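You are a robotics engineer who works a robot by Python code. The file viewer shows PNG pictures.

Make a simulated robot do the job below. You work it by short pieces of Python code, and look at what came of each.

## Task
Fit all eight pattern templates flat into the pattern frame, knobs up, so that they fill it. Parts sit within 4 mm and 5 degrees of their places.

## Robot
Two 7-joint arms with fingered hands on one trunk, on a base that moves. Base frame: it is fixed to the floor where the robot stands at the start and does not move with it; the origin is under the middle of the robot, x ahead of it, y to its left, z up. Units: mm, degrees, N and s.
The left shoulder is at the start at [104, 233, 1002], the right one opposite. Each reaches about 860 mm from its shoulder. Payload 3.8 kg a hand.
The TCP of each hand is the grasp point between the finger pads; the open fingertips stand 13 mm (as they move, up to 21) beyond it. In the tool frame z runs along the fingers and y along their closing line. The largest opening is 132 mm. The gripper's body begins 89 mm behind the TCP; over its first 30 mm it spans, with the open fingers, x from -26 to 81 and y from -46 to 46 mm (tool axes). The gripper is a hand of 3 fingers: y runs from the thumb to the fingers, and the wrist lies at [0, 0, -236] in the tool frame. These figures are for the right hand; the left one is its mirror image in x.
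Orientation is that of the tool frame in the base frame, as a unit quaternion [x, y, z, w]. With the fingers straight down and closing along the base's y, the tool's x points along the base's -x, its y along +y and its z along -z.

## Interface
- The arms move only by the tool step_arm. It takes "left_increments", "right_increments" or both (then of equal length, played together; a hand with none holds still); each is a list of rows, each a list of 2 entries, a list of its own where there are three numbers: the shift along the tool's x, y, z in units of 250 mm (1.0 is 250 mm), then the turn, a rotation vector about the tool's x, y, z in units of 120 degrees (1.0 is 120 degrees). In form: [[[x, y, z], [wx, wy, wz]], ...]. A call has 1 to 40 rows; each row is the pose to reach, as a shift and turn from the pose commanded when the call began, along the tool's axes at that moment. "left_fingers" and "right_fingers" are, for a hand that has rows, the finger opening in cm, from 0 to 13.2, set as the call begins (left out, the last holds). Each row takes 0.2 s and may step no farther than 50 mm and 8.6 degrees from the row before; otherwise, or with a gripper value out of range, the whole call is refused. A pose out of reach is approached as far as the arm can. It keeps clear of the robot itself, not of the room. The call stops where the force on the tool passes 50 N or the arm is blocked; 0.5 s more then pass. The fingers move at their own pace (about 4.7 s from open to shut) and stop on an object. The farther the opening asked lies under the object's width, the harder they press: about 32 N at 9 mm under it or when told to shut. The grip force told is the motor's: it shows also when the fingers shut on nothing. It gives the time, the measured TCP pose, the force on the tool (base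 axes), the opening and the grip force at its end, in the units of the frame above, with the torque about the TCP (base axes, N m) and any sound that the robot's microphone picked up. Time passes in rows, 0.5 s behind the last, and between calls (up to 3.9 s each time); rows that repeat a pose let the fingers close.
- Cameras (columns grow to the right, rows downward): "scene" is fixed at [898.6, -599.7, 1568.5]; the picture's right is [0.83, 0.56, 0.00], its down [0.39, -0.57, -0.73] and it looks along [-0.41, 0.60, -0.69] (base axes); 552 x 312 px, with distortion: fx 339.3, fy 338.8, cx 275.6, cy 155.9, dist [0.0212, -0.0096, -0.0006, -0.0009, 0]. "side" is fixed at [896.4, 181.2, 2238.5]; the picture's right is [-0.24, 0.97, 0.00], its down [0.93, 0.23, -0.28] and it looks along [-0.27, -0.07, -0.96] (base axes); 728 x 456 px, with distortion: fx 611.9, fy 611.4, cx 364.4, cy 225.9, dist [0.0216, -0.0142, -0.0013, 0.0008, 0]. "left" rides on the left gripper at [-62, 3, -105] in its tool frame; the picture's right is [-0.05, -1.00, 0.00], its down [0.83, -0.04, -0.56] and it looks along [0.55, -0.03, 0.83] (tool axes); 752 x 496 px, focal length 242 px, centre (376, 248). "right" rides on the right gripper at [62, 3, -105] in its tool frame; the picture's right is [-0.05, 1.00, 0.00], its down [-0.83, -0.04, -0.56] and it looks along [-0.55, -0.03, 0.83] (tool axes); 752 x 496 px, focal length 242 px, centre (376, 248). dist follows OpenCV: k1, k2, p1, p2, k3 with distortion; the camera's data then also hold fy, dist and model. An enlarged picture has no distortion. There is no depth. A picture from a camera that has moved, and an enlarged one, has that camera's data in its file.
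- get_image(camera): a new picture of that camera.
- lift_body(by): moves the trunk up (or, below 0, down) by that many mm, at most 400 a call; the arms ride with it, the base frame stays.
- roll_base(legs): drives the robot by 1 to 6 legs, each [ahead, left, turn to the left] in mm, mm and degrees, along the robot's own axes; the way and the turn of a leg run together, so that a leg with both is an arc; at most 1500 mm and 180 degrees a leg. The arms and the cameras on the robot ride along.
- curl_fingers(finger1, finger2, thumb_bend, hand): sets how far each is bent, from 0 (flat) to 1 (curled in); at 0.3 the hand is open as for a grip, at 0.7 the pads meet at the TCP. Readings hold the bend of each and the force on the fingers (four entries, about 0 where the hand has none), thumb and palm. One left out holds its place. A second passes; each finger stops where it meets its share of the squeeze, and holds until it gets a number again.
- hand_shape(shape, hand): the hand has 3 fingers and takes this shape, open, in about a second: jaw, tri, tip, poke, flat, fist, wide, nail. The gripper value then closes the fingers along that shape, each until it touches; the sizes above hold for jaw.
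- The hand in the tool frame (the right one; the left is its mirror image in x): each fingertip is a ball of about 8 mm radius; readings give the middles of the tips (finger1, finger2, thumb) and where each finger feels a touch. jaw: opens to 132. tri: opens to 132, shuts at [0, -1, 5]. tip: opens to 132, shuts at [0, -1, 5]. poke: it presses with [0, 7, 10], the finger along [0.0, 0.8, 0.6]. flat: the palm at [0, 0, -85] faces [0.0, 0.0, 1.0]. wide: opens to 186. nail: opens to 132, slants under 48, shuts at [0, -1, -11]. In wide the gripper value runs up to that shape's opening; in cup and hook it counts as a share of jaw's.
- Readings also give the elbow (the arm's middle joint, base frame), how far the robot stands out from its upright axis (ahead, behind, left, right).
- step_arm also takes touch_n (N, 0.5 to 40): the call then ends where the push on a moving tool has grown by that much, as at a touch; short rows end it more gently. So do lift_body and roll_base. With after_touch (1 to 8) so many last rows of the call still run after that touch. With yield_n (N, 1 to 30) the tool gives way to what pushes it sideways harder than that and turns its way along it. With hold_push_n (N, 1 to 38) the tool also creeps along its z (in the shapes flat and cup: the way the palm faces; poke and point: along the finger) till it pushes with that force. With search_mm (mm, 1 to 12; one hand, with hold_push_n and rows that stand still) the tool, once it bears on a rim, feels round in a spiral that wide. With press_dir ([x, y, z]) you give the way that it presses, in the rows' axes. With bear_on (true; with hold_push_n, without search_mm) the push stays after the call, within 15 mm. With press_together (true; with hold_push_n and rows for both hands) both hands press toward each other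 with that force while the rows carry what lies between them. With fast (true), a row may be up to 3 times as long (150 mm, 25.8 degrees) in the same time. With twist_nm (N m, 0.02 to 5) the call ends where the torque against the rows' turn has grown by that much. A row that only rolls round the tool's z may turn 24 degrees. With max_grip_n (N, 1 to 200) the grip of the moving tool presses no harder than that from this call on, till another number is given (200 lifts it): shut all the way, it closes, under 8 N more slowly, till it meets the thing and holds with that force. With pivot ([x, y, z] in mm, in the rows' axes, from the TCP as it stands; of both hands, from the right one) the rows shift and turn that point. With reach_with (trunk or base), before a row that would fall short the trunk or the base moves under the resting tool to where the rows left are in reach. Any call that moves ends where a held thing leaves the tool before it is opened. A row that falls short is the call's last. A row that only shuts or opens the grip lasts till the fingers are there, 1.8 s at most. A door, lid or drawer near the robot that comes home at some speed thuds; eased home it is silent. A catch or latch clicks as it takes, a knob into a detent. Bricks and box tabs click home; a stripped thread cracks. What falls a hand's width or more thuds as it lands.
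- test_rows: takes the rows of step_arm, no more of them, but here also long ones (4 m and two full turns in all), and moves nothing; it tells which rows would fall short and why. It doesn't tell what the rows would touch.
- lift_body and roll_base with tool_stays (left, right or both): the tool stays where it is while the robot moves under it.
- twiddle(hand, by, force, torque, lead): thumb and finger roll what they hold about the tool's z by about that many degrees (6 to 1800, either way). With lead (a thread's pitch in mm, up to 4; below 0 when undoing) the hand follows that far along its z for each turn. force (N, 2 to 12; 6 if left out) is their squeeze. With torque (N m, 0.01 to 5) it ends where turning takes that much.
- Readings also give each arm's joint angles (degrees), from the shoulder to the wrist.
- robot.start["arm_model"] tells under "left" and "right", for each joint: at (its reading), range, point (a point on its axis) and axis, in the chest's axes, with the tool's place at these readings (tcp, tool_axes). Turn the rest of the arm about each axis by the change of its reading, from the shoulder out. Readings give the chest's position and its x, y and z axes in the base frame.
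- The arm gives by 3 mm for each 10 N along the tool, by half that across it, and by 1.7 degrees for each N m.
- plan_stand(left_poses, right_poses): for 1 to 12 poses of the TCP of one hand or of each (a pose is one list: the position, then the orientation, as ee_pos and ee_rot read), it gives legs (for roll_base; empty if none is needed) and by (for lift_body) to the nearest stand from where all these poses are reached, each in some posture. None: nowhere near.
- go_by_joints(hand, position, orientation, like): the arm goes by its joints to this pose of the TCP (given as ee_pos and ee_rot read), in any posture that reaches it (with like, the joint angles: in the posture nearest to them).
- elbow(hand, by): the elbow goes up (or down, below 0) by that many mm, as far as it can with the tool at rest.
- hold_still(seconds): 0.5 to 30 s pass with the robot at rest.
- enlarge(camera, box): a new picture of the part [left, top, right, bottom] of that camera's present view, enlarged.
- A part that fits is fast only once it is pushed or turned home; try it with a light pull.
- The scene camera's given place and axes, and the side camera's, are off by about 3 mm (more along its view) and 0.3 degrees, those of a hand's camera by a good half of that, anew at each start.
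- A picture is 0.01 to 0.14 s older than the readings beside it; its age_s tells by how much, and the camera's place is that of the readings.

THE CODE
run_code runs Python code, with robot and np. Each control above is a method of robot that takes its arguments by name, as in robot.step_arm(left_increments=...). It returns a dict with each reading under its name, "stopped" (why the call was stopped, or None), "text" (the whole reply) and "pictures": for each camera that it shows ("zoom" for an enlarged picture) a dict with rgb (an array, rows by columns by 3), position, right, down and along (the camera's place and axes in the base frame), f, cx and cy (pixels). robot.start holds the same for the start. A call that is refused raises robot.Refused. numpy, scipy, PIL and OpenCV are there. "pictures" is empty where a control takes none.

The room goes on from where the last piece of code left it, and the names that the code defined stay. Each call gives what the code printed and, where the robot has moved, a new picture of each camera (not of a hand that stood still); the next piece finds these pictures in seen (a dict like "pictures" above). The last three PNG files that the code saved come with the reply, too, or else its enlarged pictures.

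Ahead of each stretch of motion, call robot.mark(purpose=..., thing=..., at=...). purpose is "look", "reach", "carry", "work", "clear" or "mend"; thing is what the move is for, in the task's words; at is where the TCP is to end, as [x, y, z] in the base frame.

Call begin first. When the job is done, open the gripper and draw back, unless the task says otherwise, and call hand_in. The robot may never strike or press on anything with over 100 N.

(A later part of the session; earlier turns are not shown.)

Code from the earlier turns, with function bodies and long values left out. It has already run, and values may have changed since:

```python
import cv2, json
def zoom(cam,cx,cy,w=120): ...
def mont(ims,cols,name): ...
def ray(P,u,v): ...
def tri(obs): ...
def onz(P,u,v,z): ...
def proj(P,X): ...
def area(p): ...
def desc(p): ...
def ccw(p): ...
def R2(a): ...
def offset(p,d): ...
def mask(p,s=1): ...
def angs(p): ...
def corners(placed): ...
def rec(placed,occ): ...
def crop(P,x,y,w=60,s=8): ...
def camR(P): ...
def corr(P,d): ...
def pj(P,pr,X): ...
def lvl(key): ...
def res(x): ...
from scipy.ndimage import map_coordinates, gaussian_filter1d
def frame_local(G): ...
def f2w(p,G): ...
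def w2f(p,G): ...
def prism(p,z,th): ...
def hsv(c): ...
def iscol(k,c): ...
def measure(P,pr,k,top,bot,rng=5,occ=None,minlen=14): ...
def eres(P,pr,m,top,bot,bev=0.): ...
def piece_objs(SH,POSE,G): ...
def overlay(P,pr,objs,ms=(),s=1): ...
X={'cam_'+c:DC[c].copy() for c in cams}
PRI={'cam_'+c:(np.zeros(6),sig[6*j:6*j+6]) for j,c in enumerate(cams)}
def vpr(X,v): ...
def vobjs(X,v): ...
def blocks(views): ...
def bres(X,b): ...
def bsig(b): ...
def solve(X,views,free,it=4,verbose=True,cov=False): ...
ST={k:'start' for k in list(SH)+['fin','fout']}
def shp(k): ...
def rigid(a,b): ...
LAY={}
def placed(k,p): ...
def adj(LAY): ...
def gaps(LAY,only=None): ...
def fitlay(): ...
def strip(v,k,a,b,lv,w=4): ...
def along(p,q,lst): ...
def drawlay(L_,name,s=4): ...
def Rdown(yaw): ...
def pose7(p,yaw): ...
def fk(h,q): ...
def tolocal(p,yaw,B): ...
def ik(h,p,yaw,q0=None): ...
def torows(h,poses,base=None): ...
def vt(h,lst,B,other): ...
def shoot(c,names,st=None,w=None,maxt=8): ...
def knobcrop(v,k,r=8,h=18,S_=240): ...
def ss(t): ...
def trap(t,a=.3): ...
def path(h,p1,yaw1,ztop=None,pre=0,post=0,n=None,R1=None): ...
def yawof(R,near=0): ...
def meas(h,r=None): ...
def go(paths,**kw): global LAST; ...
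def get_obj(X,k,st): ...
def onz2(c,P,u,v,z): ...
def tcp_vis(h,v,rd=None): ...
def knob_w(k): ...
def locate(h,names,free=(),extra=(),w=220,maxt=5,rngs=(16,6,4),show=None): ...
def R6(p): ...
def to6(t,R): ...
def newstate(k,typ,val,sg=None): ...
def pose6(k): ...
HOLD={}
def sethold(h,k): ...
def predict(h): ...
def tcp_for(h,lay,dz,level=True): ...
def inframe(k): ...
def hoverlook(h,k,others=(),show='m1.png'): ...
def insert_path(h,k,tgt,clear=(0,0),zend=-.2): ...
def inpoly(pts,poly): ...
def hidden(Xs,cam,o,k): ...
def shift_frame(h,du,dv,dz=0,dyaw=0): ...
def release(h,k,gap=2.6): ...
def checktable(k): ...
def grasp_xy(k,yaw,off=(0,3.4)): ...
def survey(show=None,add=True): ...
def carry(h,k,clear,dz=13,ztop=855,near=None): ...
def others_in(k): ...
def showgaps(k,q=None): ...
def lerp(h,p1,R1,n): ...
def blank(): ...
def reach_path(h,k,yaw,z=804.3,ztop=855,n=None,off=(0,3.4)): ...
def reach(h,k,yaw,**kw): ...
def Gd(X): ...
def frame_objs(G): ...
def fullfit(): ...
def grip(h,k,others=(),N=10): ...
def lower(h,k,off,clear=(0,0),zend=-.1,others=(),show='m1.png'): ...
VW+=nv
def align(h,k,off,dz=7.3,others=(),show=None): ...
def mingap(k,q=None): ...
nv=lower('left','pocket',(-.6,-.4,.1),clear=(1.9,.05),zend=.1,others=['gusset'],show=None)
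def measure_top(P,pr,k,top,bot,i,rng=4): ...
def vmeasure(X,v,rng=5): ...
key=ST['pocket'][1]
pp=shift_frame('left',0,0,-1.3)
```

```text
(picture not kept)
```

```python
a=zoom('side',185,235,122);b=zoom('scene',235,285,80); mont([cv2.resize(a['rgb'][:,200:520],None,fx=2,fy=2,interpolation=cv2.INTER_CUBIC),cv2.resize(b['rgb'],None,fx=1.6,fy=1.6,interpolation=cv2.INTER_CUBIC)],2,'m2.png')
def hoverlook(h,k,others=(),show='m1.png',first=None):
    first=np.linalg.norm(predict(h)[:3]-pose6(k)[:3])>40
    key=newstate(k,'free',predict(h),None if first else [1.5,1.5,1.2,1.2,1.2,1.])
    ex=shoot('scene',[k],maxt=2)+shoot('side',[k],maxt=2)
    nv,p,R=locate(h,[k,'fin']+list(others),free=[key],extra=ex,maxt=7,rngs=(20,10,5,3) if first else (8,5,3),show=show)
    sethold(h,k); q,dz,tl=inframe(k); print('in frame: off',q-LAY[k],'dz',round(dz,2),'tilt',tl,'hold',HOLD[h][0])
    return nv
grip('left','yoke',['facing'])
r=carry('left','yoke',(.1,2.2),dz=12)
nv=hoverlook('left','yoke',['gusset','collar']); showgaps('yoke')
```

```text
n 18 med 0.16 p90 0.56 step 0.0
shot [-0.19  0.24  0.25 -0.15  0.05  0.07] vis-cmd [-1.5   0.49 -2.11] [-0.14  0.23  0.03]
knob in tool [-1.39  2.56 15.34] edges 6
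left cmd [485.8  210.98 803.5 ] err [-0.9   0.72 -1.8 ] [0.11 0.01 0.06] F [0.5, 0.5, 0.5] T [0.0, -0.01, 0.0] gap 4.9 grip 10.1 
   tips [[-11.7, 6.8, 3.6], [12.6, 10.9, 5.6], [0.2, -9.3, 3.2]] [4.9, 6.1, 0.0, 0.0, 7.2, 0.0] q [98.0, 117.2, -64.3, 139.4, -76.1, 77.6, -31.5]
t 71.4 stopped None ['left_touch: [[-6.1, 5.7, 5.0], [6.3, 8.4, 4.4], [-0.3, -2.6, 4.0]]']
n 34 med 0.13 p90 0.36 step 0.001
shot [-0.23  0.31  0.44 -0.09  0.04  0.05] vis-cmd [-1.57  0.64 -1.89] [0.02 0.08 0.04]
yoke_free34 [483.36 213.7  786.75  -0.31  -1.57  -0.14] sd [0.12 0.08 0.19 0.14 0.2  0.09]
left cmd [ 665.92 -284.87  821.26] err [ 0.18  1.67 -0.66] [-0.01  0.11  0.14] F [-0.3, -0.6, -0.7] T [0.01, 0.01, -0.02] gap 3.3 grip 7.2 
   tips [[-12.0, 6.1, 5.1], [12.6, 10.9, 5.6], [0.0, -9.0, 4.2]] [4.6, 6.6, 0.1, 0.0, 4.7, 0.0] q [130.3, 13.4, -73.1, 65.5, -86.2, 93.9, -2.4]
t 76.7 stopped None ['left_touch: [[-6.0, 6.1, 5.0], [6.8, 9.3, 5.2], [1.7, -1.8, 4.0]]']
n 122 med 0.35 p90 1.32 step 0.004
shot [-0.06  0.72  0.67  0.02  0.15 -0.03] vis-cmd [-0.66  1.18 -0.84] [-0.11  0.07  0.25]
yoke_free35 [ 664.48 -280.82  805.53   -3.01   -1.56   -1.02] sd [0.05 0.04 0.1  0.12 0.16 0.07]
in frame: off [0.4  0.82 2.19] dz 13.02 tilt [-3.01 -1.56] hold [ 0.58  4.26 15.73]
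gaps [('gusset', [3.4, 1.3]), ('collar', [-1.9, -0.6]), ('fin', [0.6, 4.5])]
at 77 s; pictures: scene, left, side, m2.png, b.png, m1.png
```

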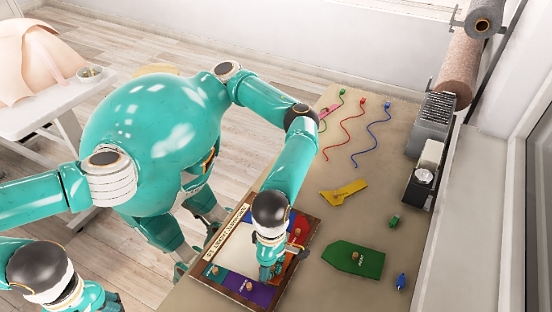

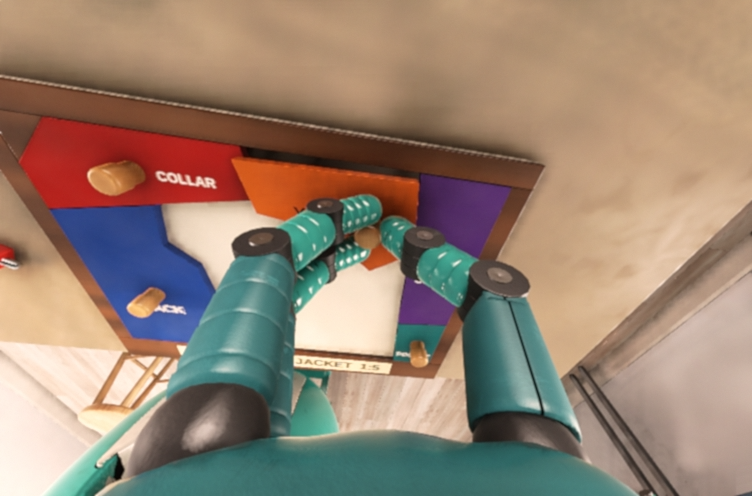

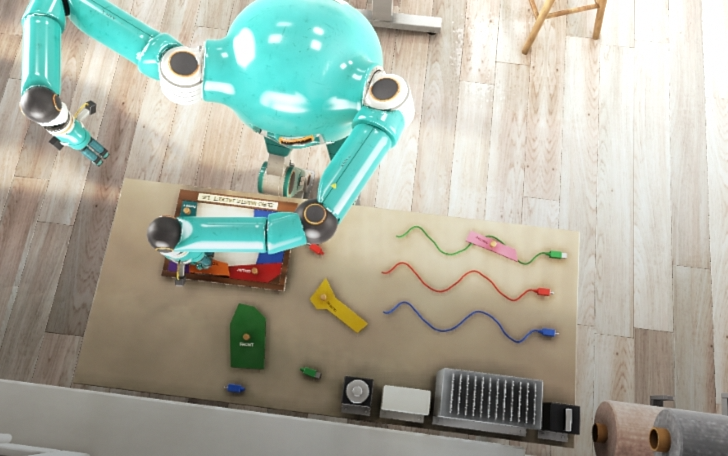

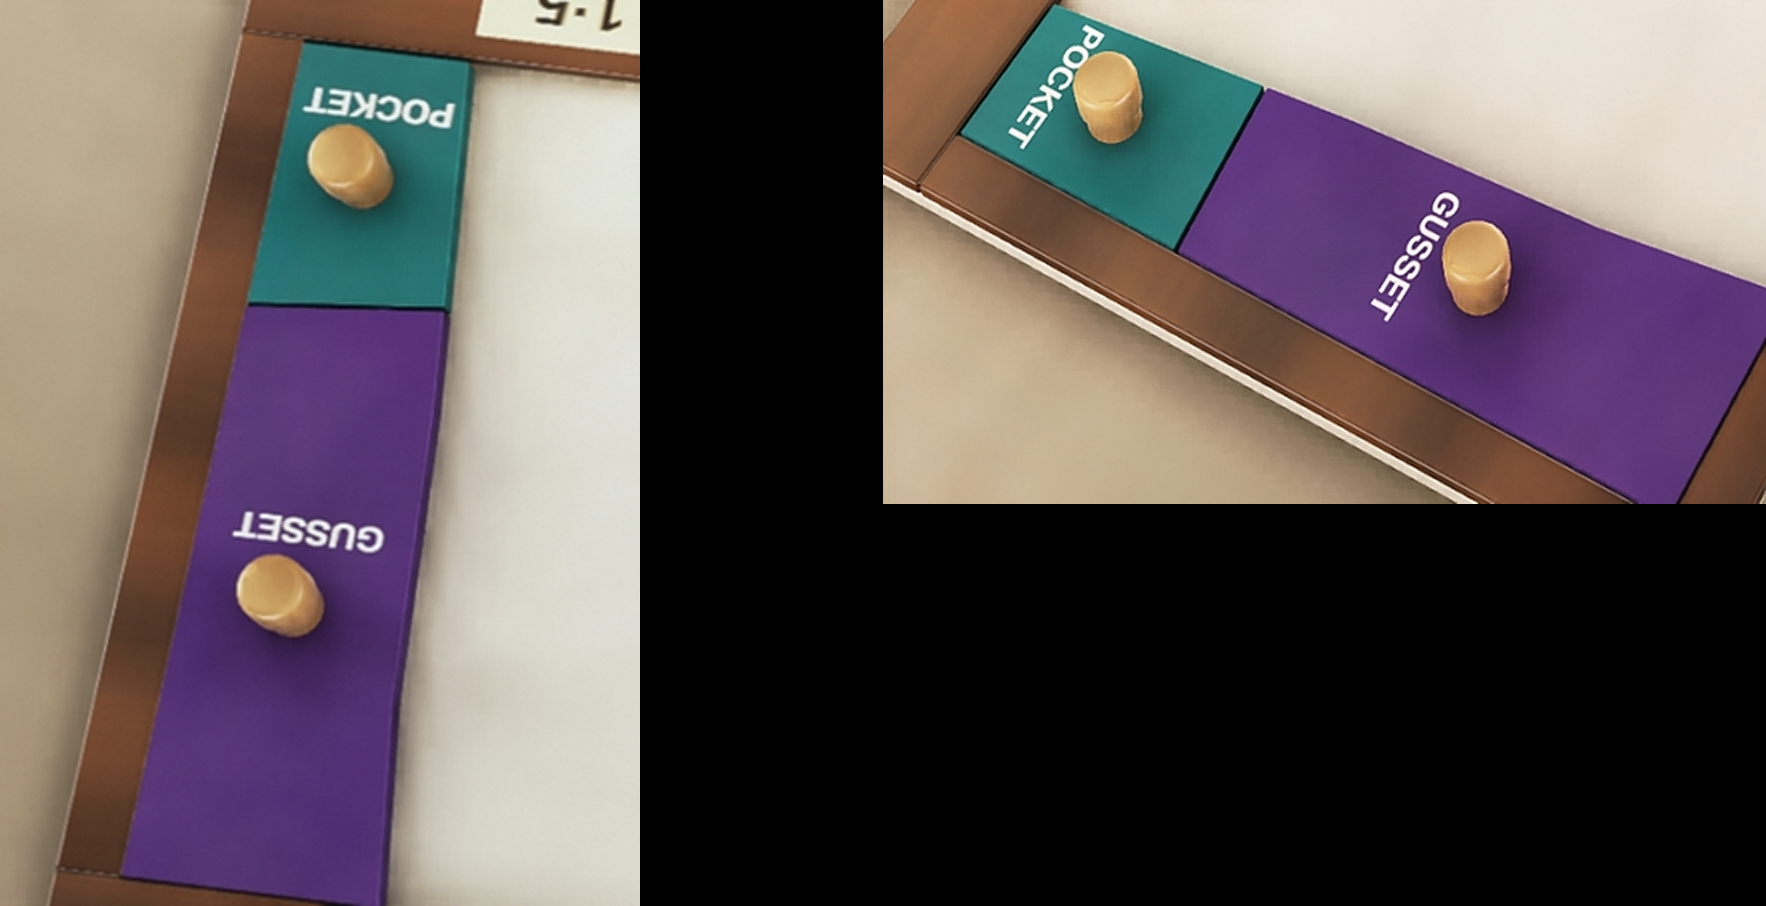

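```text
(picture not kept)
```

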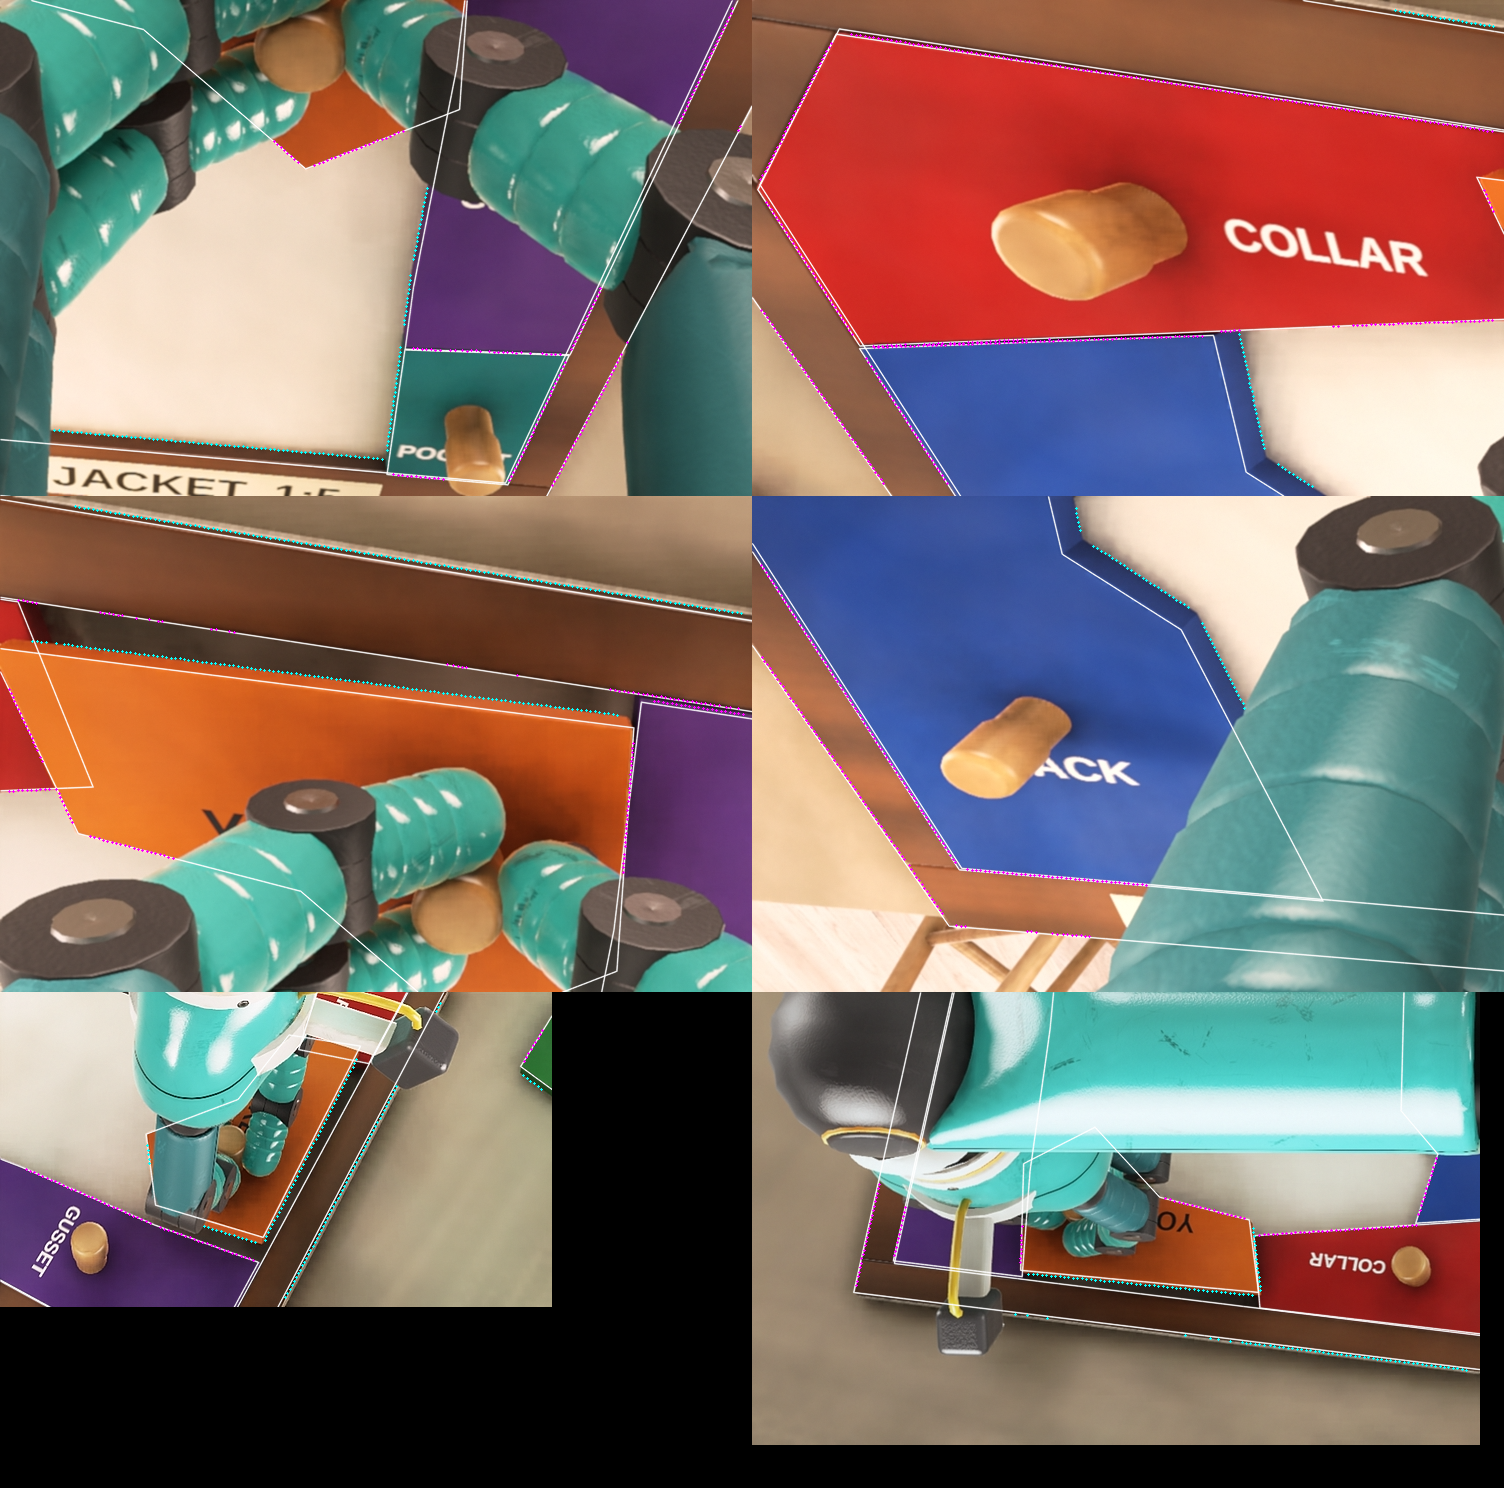

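```python
from scipy.optimize import minimize
def bestentry(k,w=.02):
    o=others_in(k)
    f=lambda d:np.log(np.exp(-np.concatenate([g[4] for g in gaps({**o,k:LAY[k]+d},only=k)])/.25).sum())*.25+w*(d@d)
    d=minimize(f,np.zeros(3),method='Powell').x; print('best entry',d); showgaps(k,LAY[k]+d); return d
def refine(h,k,nv):
    fr_=[nv[0]['shot'],ST[k][1]]
    for kk,p in others_in(k).items(): PRI[ST[kk][1]]=(p.copy(),np.array([.4,.4,.3])); fr_.append(ST[kk][1])
    old=[v for v in VW if v['c'] in('side','scene') and all(v['st'].get(kk)==ST[kk] for kk in others_in(k)) and not any(v is u for u in nv)]
    for rng in(5,3):
        for v in nv: vmeasure(X,v,rng if v['c']==h else 3)
        solve(X,nv+old,fr_,verbose=False)
    for kk,p in others_in(k).items(): print('  ',kk,p-LAY[kk])
    sethold(h,k); q,dz,tl=inframe(k); print('refined: off',q-LAY[k],'dz',round(dz,2),'tilt',tl); showgaps(k)
refine('left','yoke',nv); VW+=nv
d=bestentry('yoke')
nv=align('left','yoke',d,dz=7.5,others=['gusset','collar']); refine('left','yoke',nv); blank()
```

```text
collar [-0.29 -0.65  0.09]
   back [-0.15 -0.67  0.06]
   pocket [-0.86 -0.65 -0.01]
   gusset [-0.95 -0.2  -0.03]
refined: off [0.35 0.89 2.17] dz 13.02 tilt [-3.02 -1.6 ]
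gaps [('gusset', [3.4, 1.3]), ('collar', [-1.9, -0.5]), ('fin', [0.7, 4.5])]
best entry [-0.83  1.35 -0.69]
gaps [('gusset', [1.1, 1.2]), ('collar', [1.2, 1.1]), ('fin', [2.2, 1.3])]
left cmd [ 665.8  -287.01  815.46] err [-0.6   1.21 -0.66] [-0.1  -0.06  0.12] F [-0.9, -0.6, -0.4] T [-0.01, 0.0, 0.0] gap 3.3 grip 7.1 
   tips [[-12.0, 6.1, 5.1], [12.6, 10.9, 5.6], [0.0, -9.0, 4.2]] [4.6, 6.6, 0.0, 0.0, 4.7, 0.0] q [131.0, 9.9, -74.2, 59.7, -85.6, 96.3, -7.6]
t 77.6 stopped None ['left_touch: [[-5.8, 6.2, 4.5], [7.3, 8.5, 5.2], [0.7, -2.3, 3.7]]']
n 122 med 0.27 p90 1.25 step 0.003
shot [-0.49 -0.09  0.23  0.05 -0.02  0.1 ] vis-cmd [-0.68  1.75 -0.92] [-0.13 -0.11  0.02]
yoke_free36 [ 663.69 -282.78  799.37   -0.09   -0.08   -3.91] sd [0.06 0.04 0.1  0.13 0.16 0.08]
in frame: off [-1.46  1.83 -0.69] dz 6.86 tilt [-0.09 -0.08] hold [ 1.15  3.58 16.34]
gaps [('gusset', [0.6, 0.7]), ('collar', [1.7, 1.6]), ('fin', [2.7, 1.8])]
   collar [-0.3  -0.7   0.05]
   back [-0.14 -0.72  0.03]
   pocket [-0.88 -0.61 -0.04]
   gusset [-0.97 -0.14 -0.01]
refined: off [-1.47  1.83 -0.7 ] dz 6.9 tilt [-0.12 -0.1 ]
gaps [('gusset', [0.6, 0.7]), ('collar', [1.7, 1.6]), ('fin', [2.7, 1.8])]
at 78 s; pictures: scene, left, side, b.png
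```

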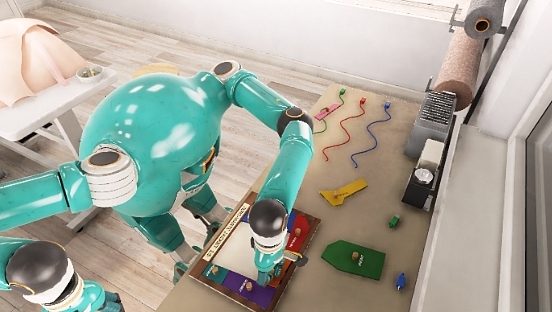

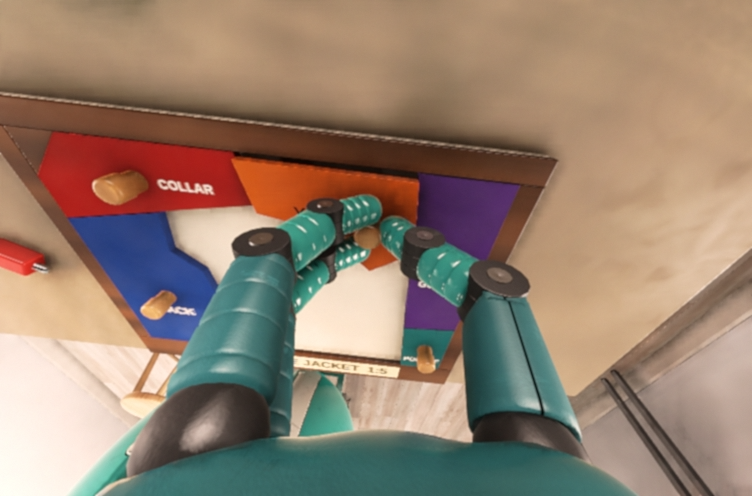

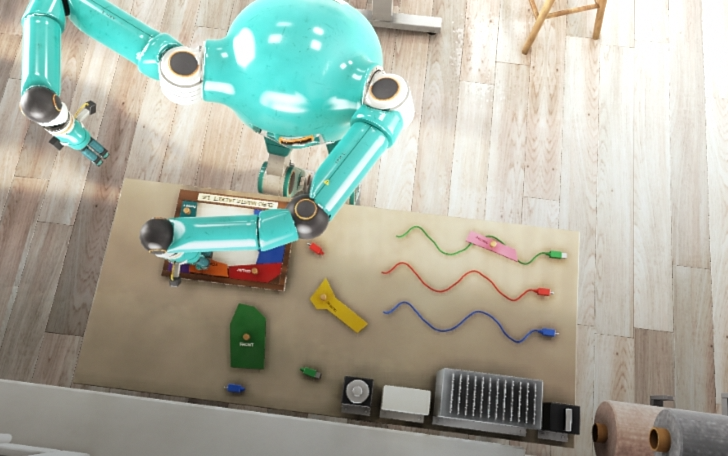

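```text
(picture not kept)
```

```python
VW+=nv
def lower(h,k,entry,final,zend=0.,others=(),show=None,touch=6):
    e=LAY[k]+np.array(entry); t=LAY[k]+np.array(final)
    P=[tcp_for(h,t+(e-t)*f,z) for z,f in [(4.6,1),(2.2,.9),(.6,.35),(zend,0)]]
    robot.mark(purpose='carry',thing=k+' template',at=P[-1][0].tolist())
    r=go({h:P},touch_n=touch)
    nv=hoverlook(h,k,others,show=show); refine(h,k,nv); return nv
nv=lower('left','yoke',(-1.1,1.6,-.6),(-.8,-.7,0),others=['gusset','collar']); blank()
```

```text
left cmd [ 668.31 -286.06  808.55] err [-0.91  1.06 -1.15] [ 0.22  0.09 -0.12] F [-1.3, -0.1, 0.6] T [0.01, 0.0, 0.01] gap 4.7 grip 7.2 
   tips [[-12.1, 6.6, 4.2], [11.9, 12.0, 4.3], [0.8, -8.7, 2.9]] [4.6, 6.6, 0.0, 0.1, 5.2, 0.0] q [130.6, 9.3, -74.7, 58.5, -85.8, 96.1, -7.9]
t 78.8 stopped None ['left_touch: [[-5.6, 6.2, 3.5], [6.8, 8.5, 5.1], [0.5, -1.2, 3.5]]']
n 116 med 0.28 p90 1.66 step 0.001
shot [ 1.84  0.36 -0.76 -0.01 -0.    0.04] vis-cmd [-0.39 -0.76 -0.42] [ 0.2   0.1  -0.15]
yoke_free37 [ 666.08 -281.98  792.64    1.54   -0.57   -3.62] sd [0.07 0.05 0.13 0.16 0.13 0.09]
in frame: off [-0.94 -0.63 -0.41] dz 0.12 tilt [ 1.54 -0.57] hold [ 1.22  3.45 16.17]
   collar [-0.19 -0.64  0.18]
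   back [-0.17 -0.72  0.03]
   pocket [-0.91 -0.6   0.03]
   gusset [-0.96 -0.15  0.01]
refined: off [-0.91 -0.73 -0.4 ] dz 0.08 tilt [ 1.61 -0.54]
gaps [('gusset', [0.9, 0.8]), ('collar', [1.7, 1.7]), ('fin', [0.0, -0.4])]
at 79 s; pictures: scene, left, side, b.png
```

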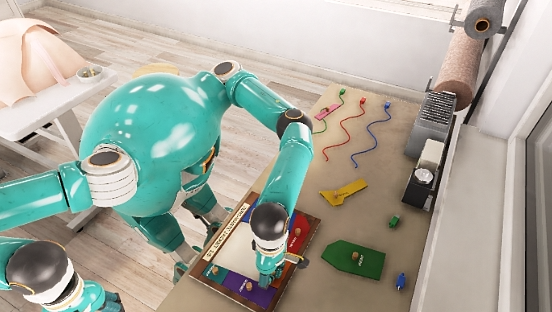

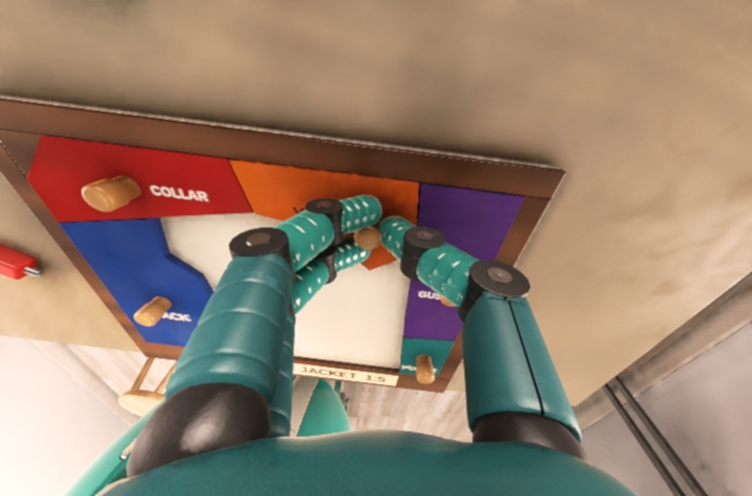

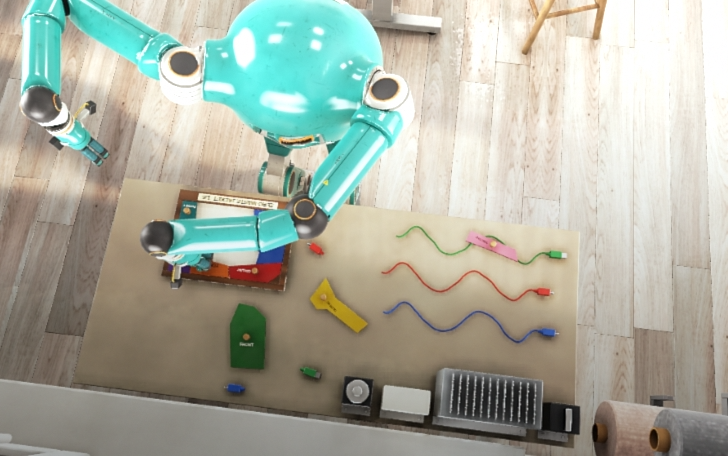

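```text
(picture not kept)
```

```python
release('left','yoke')
assert checktable('facing')
r=reach('left','facing',70,z=804.5)
survey(show='m1.png');
```

```text
left cmd [ 668.31 -286.06  808.55] err [-1.01  1.06 -0.75] [ 0.22  0.09 -0.12] F [0.7, 0.5, -0.1] T [0.01, -0.01, -0.02] gap 26.9 grip 0.1 
   tips [[-11.8, 19.9, 4.7], [11.9, 22.6, 5.4], [0.4, -21.4, 4.4]] [0.0, 0.1, 0.0, 0.1, 0.1, 0.1] q [130.6, 9.3, -74.7, 58.5, -85.8, 96.1, -7.9]
t 79.9 stopped None []
facing edges 10 moved [ 0.1   0.21 -0.04]
left cmd [454.11 391.94 804.5 ] err [1.69 0.86 0.  ] [ 0.07 -0.09  0.05] F [0.1, -1.2, 0.1] T [-0.02, 0.01, -0.04] gap 26.5 grip 0.0 
   tips [[-12.5, 21.6, 5.1], [11.9, 20.5, 6.1], [0.4, -21.4, 4.4]] [0.0, 0.0, 0.0, 0.0, 0.1, 0.0] q [101.3, 133.7, -83.1, 117.3, -72.2, 73.4, -18.6]
t 86.2 stopped None []
n 148 med 0.22 p90 0.71 step 0.126
frame res 38 0.17
  collar [-1.02 -0.76  0.35] sd [0.09 0.04 0.06]
  yoke [-1.41 -0.24  1.38] sd [0.04 0.04 0.07]
  back [-0.03 -0.67  0.08] sd [0.04 0.05 0.05]
  pocket [-0.9  -0.55 -0.  ] sd [0.04 0.07 0.16]
  gusset [-0.9  -0.01  0.07] sd [0.03 0.05 0.05]
at 86 s; pictures: scene, left, side, m1.png
```

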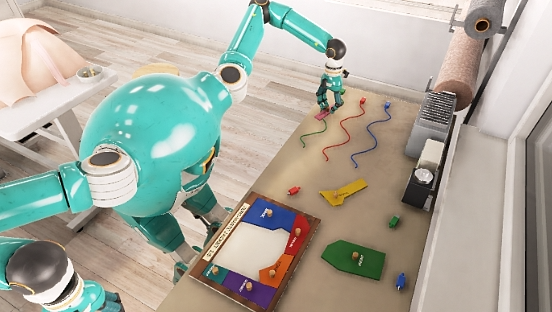

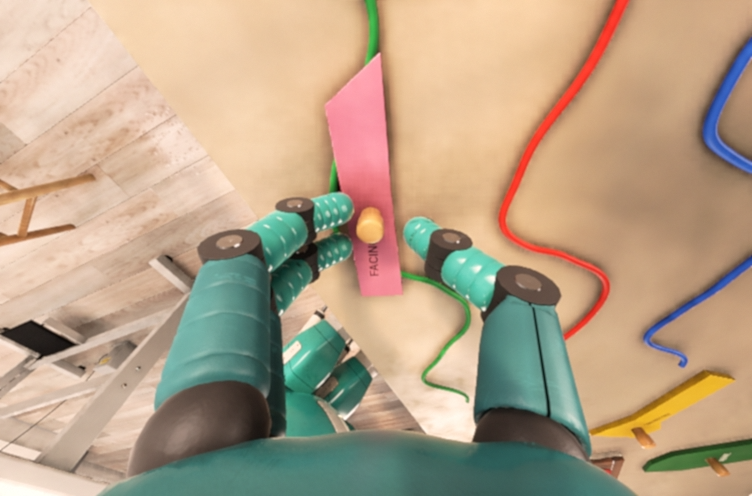

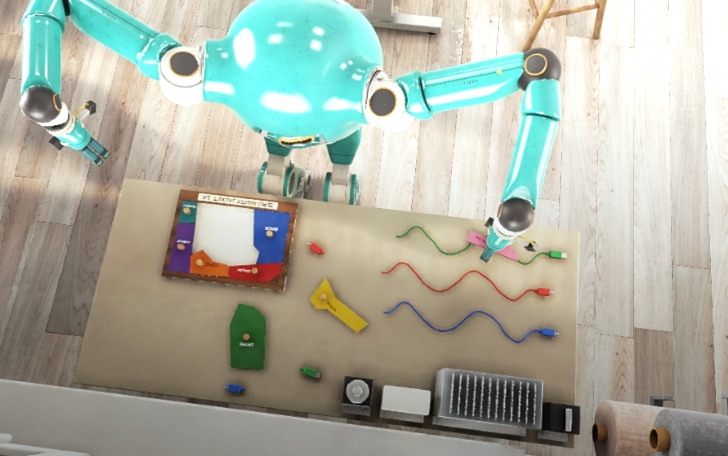

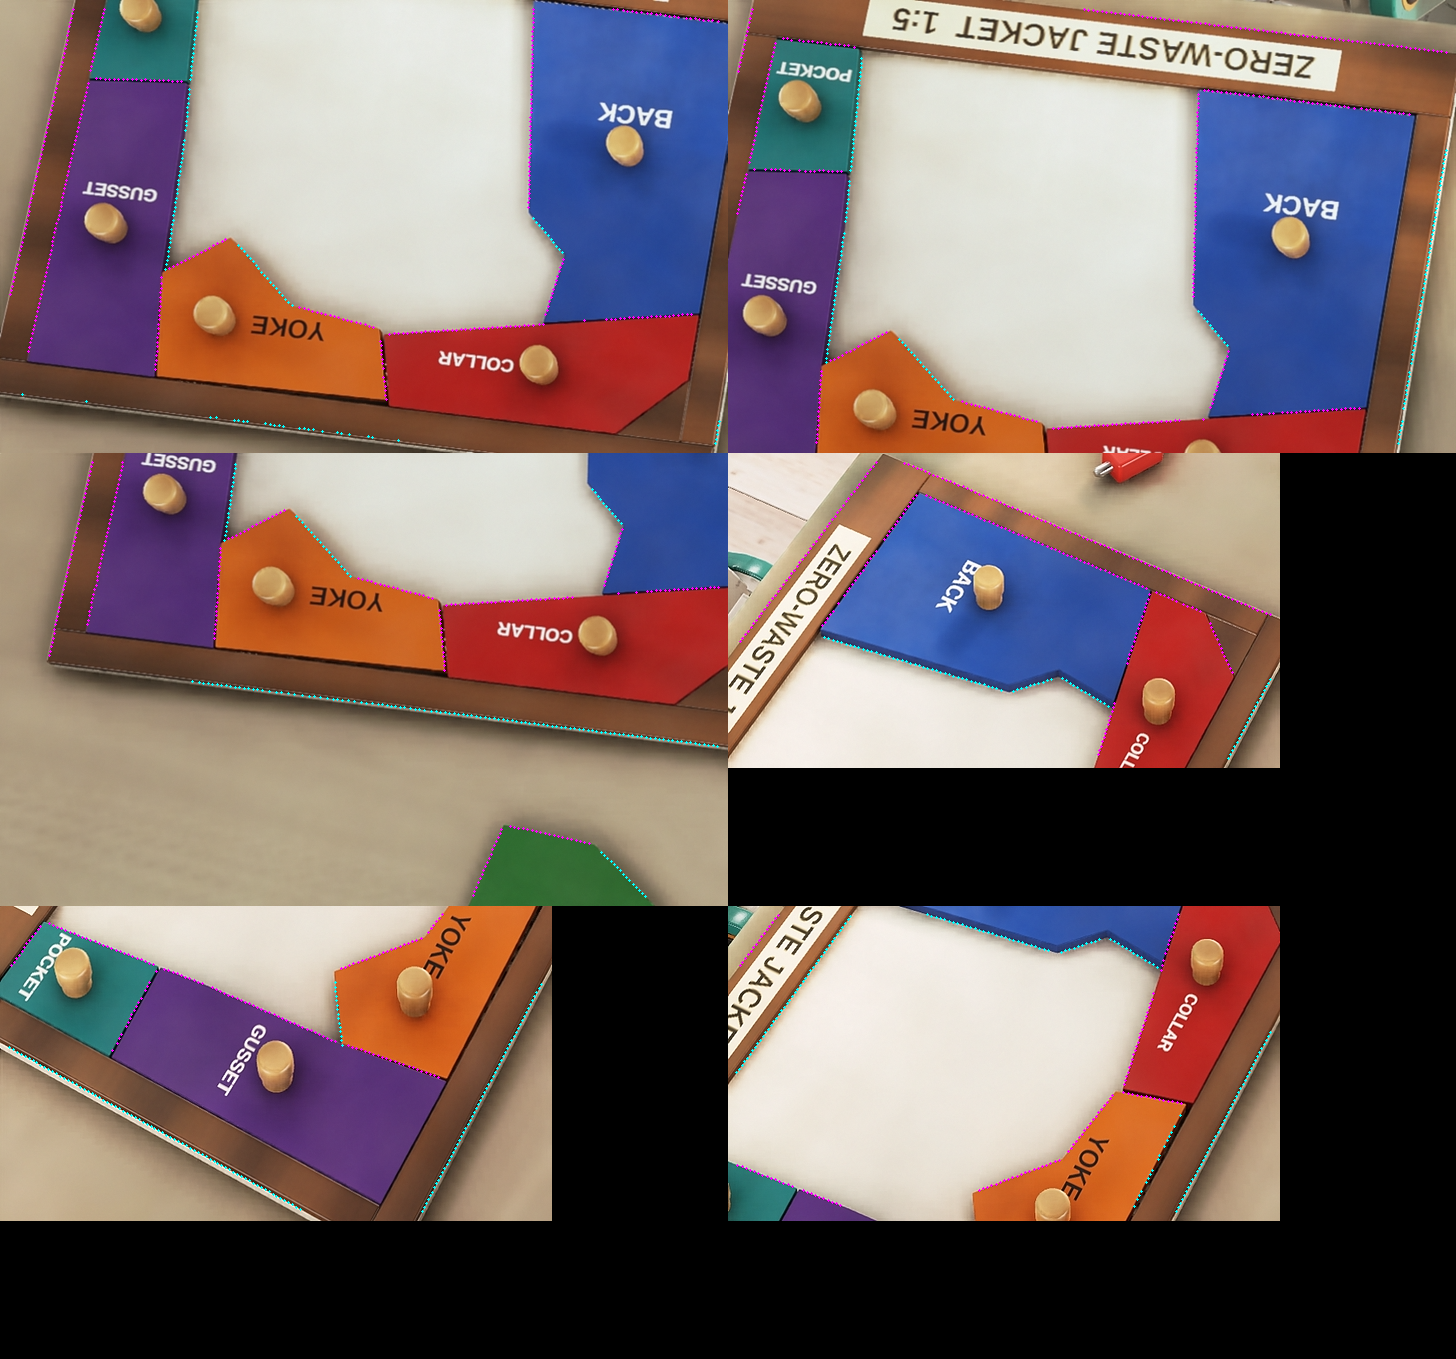

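```python
grip('left','facing',['sleeve'])
r=carry('left','facing',(3,-.3),dz=12)
nv=hoverlook('left','facing',['gusset','yoke','pocket']); refine('left','facing',nv); d=bestentry('facing')
```

```text
n 36 med 0.13 p90 0.58 step 0.0
shot [-0.19  1.71  0.95  0.04  0.1   0.01] vis-cmd [ 1.16 -0.94  0.13] [ 0.08 -0.19  0.09]
knob in tool [-0.45  4.86 18.57] edges 7
left cmd [454.11 391.94 804.5 ] err [ 1.69  0.96 -0.1 ] [ 0.07 -0.09  0.05] F [-0.6, 0.2, 0.5] T [-0.01, 0.02, -0.03] gap 3.3 grip 9.9 
   tips [[-11.6, 9.6, 5.4], [11.7, 7.5, 4.2], [0.2, -10.1, 4.1]] [5.8, 4.6, 0.1, 0.0, 7.2, 0.0] q [101.3, 133.7, -83.2, 117.3, -72.2, 73.4, -18.6]
t 87.5 stopped None ['left_touch: [[-6.5, 6.8, 4.6], [6.1, 5.6, 5.4], [-0.8, -3.1, 3.6]]']
n 54 med 0.21 p90 0.57 step 0.001
shot [0.05 1.36 0.79 0.03 0.05 0.03] vis-cmd [ 1.4  -0.54 -0.02] [ 0.07 -0.16  0.05]
facing_free45 [453.04 393.67 787.2   -0.69  -2.93  -0.63] sd [0.09 0.1  0.15 0.15 0.38 0.04]
left cmd [ 576.11 -312.16  821.81] err [-1.51  0.96 -1.01] [-0.23  0.11  0.07] F [-0.3, 0.0, -0.8] T [-0.04, 0.0, 0.01] gap 0.0 grip 6.8 
   tips [[-12.1, 11.9, 5.6], [12.6, 1.9, 3.6], [-0.1, -8.4, 4.1]] [6.8, 4.8, 0.0, 0.1, 5.2, 0.0] q [130.6, 11.6, -71.8, 80.9, -85.6, 93.6, 4.7]
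t 93.8 stopped None ['left_touch: [[-7.2, 8.9, 6.4], [5.7, 3.5, 3.8], [-0.1, -0.4, 4.5]]']
n 116 med 0.39 p90 2.14 step 0.002
shot [ 0.2  -0.54  0.08  0.12 -0.03  0.01] vis-cmd [-0.87  0.87 -1.51] [-0.2  -0.01  0.05]
facing_free46 [ 574.72 -308.69  803.5    -6.37    7.19  -71.55] sd [0.04 0.04 0.08 0.45 0.1  0.05]
in frame: off [ 4.32  1.96 -2.8 ] dz 10.98 tilt [-6.37  7.19] hold [ 1.27  3.51 18.31]
   collar [-1.15 -0.74  0.27]
   yoke [-1.25 -0.28  1.42]
   back [-0.12 -0.72  0.15]
   pocket [-0.89 -0.59  0.05]
   gusset [-0.93 -0.05 -0.01]
refined: off [ 4.34  1.94 -2.77] dz 11.0 tilt [-6.43  7.14]
gaps [('gusset', [2.6, 5.4]), ('gusset', [5.5, 6.7]), ('pocket', [6.7, 9.3]), ('yoke', [-0.1, 2.1]), ('fin', [-0.6, -2.0])]
best entry [-0.72  0.18 -0.17]
gaps [('gusset', [0.8, 0.9]), ('gusset', [0.9, 1.1]), ('pocket', [1.1, 1.2]), ('yoke', [0.3, 1.2]), ('fin', [0.6, 0.5])]
at 94 s; pictures: scene, left, side, b.png, m1.png
```

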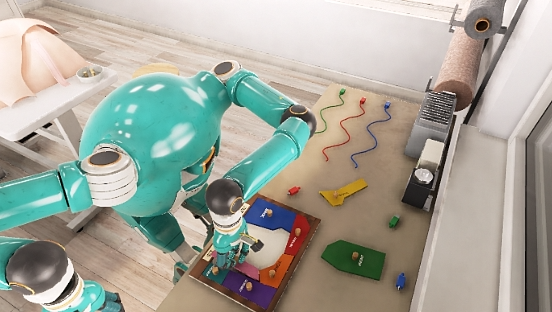

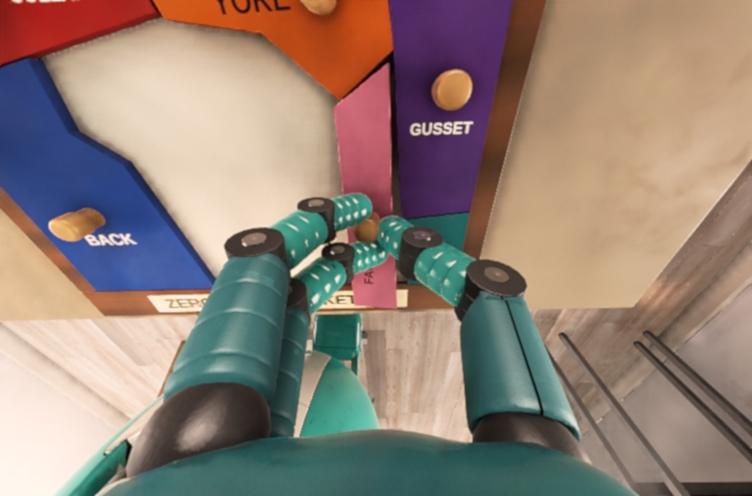

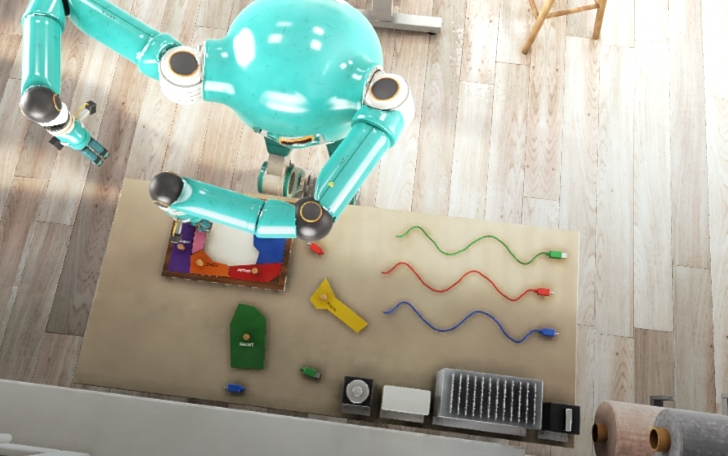

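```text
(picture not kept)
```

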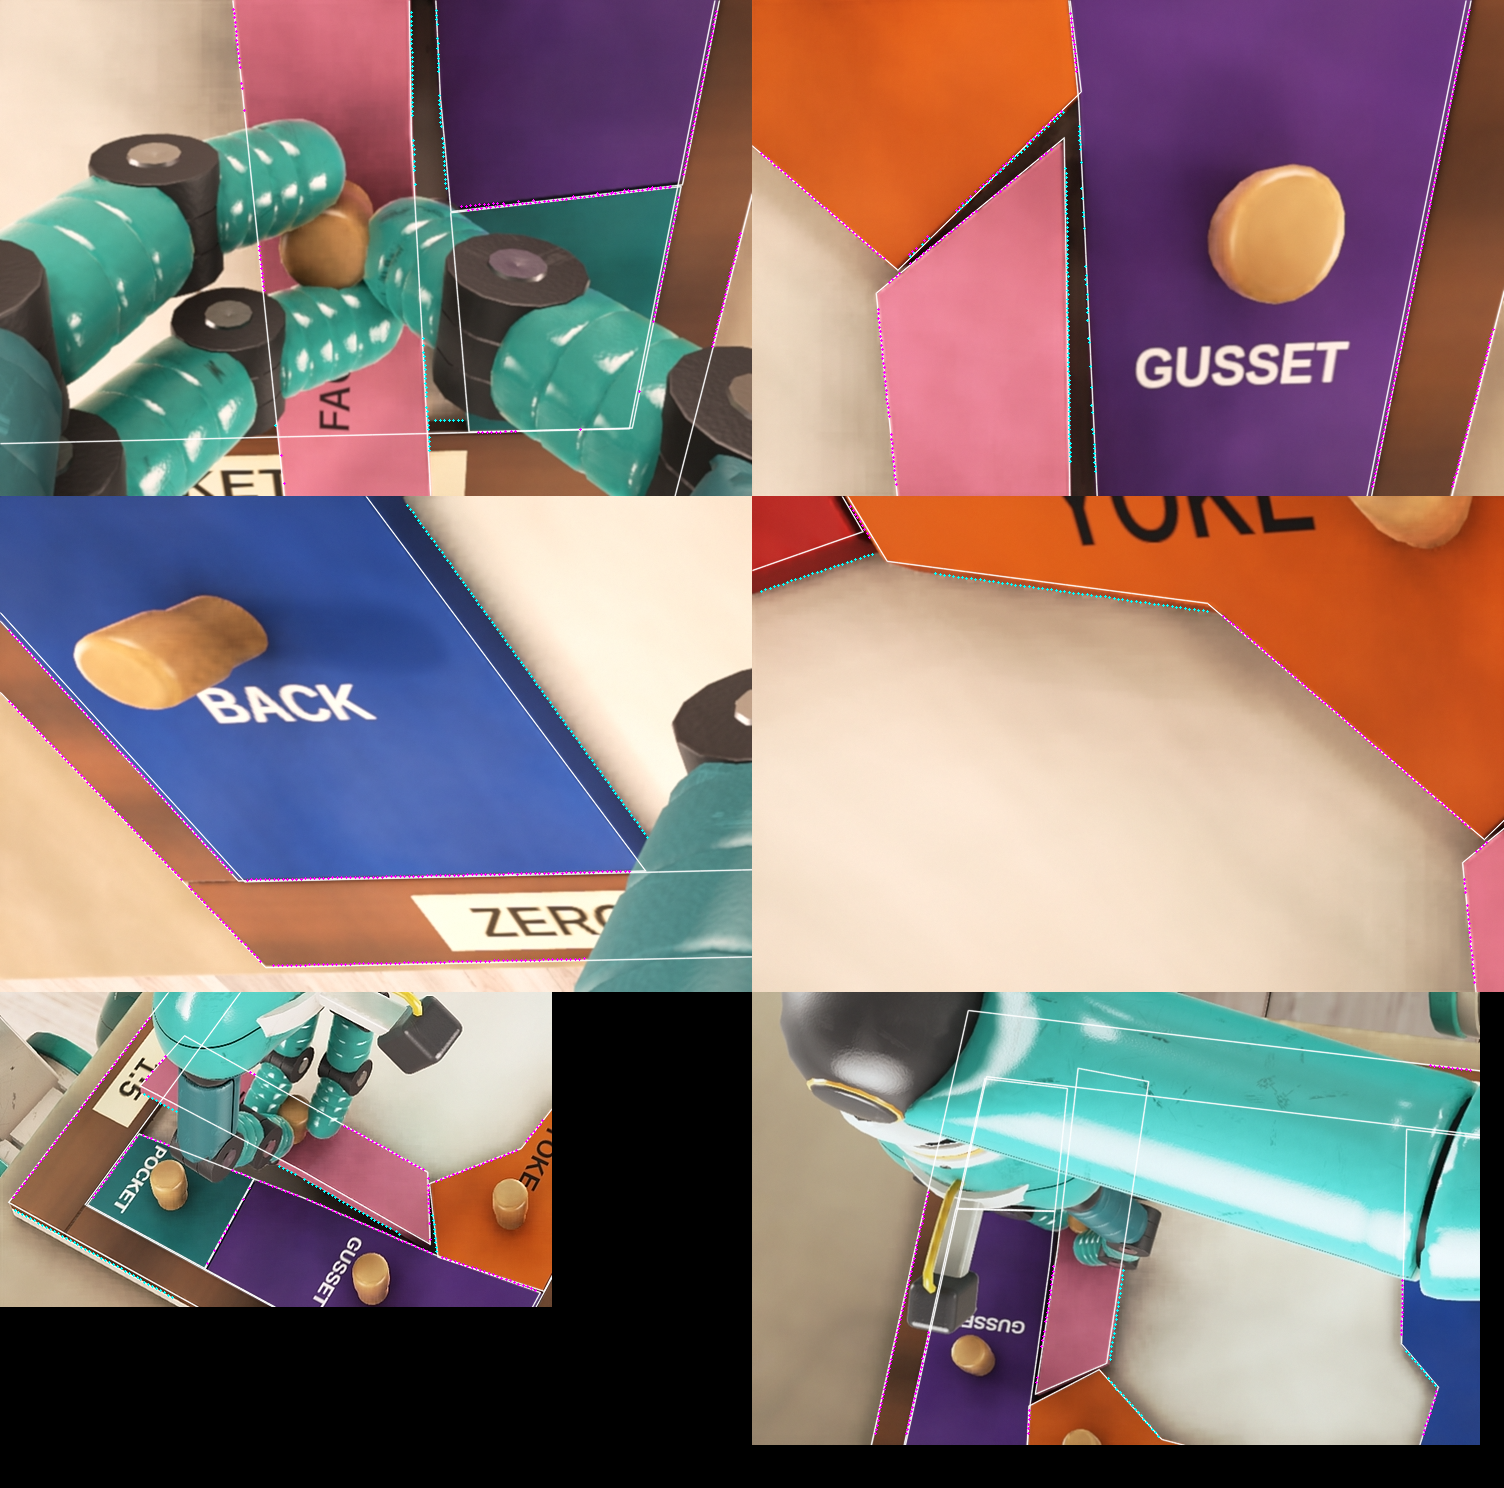

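```python
def tcp_tilt(h,lay,dz,tilt):
    g=Gd(X); t=np.r_[f2w(np.array(lay[:2]),g),g['zf']-g['fh']+g['th']+dz]
    R=R6([0,0,0,tilt[0],tilt[1],lay[2]+g['fa']])*HOLD[h][1].inv(); return t-R.apply(HOLD[h][0]),R
def corner_dz(k):
    g=Gd(X); return (get_obj(X,k,ST[k])[1][:,2]-(g['zf']-g['fh'])).round(1)
print(corner_dz('facing'))
q0,dz0,tl0=inframe('facing'); q1=LAY['facing']+[.8,.4,-.3]; tl1=np.array([-.2,1.7])
P=[tcp_tilt('left',q0+(q1-q0)*s,dz0+(5.2-dz0)*s,tl0+(tl1-tl0)*s) for s in ss(np.arange(1,6)/5)]
robot.mark(purpose='carry',thing='facing template',at=P[-1][0].tolist())
r=go({'left':P},touch_n=5)
nv=hoverlook('left','facing',['gusset','yoke','pocket']); refine('left','facing',nv); print(corner_dz('facing'))
```

```text
[21.3 10.5  2.3  2.  18.3]
left cmd [ 576.56 -317.5   815.56] err [-0.46  2.   -0.66] [ 0.1  -0.09 -0.01] F [-0.4, -0.3, 0.2] T [-0.03, -0.01, 0.0] gap 0.0 grip 6.3 
   tips [[-12.1, 11.9, 5.6], [12.6, 1.9, 3.6], [-0.1, -8.4, 4.1]] [6.8, 4.7, 0.1, 0.0, 5.3, 0.0] q [134.2, 6.4, -75.5, 76.7, -87.5, 97.0, 8.2]
t 95.3 stopped None ['left_touch: [[-6.8, 8.5, 5.8], [6.3, 3.6, 3.3], [-0.3, -1.4, 5.4]]']
n 110 med 0.44 p90 1.87 step 0.007
shot [ 0.43  0.69 -0.57  0.14 -0.07 -0.03] vis-cmd [-0.48  1.63  0.  ] [ 0.19 -0.23 -0.02]
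facing_free47 [ 576.88 -311.84  798.04    1.05    1.8   -69.11] sd [0.05 0.04 0.08 0.36 0.11 0.03]
in frame: off [ 0.94  0.19 -0.37] dz 5.53 tilt [1.05 1.8 ] hold [ 1.01  3.72 18.01]
   collar [-1.14 -0.77  0.35]
   yoke [-1.15 -0.43  1.43]
   back [-0.25 -0.62  0.16]
   pocket [-0.88 -0.5  -0.02]
   gusset [-0.91 -0.07  0.06]
refined: off [ 0.92  0.19 -0.35] dz 5.54 tilt [1.07 1.81]
gaps [('gusset', [2.1, 2.5]), ('gusset', [2.5, 2.8]), ('pocket', [2.7, 3.0]), ('yoke', [-0.4, 0.6]), ('fin', [0.6, 0.4])]
[7.  4.9 3.3 4.4 7.6]
at 95 s; pictures: scene, left, side, m1.png
```

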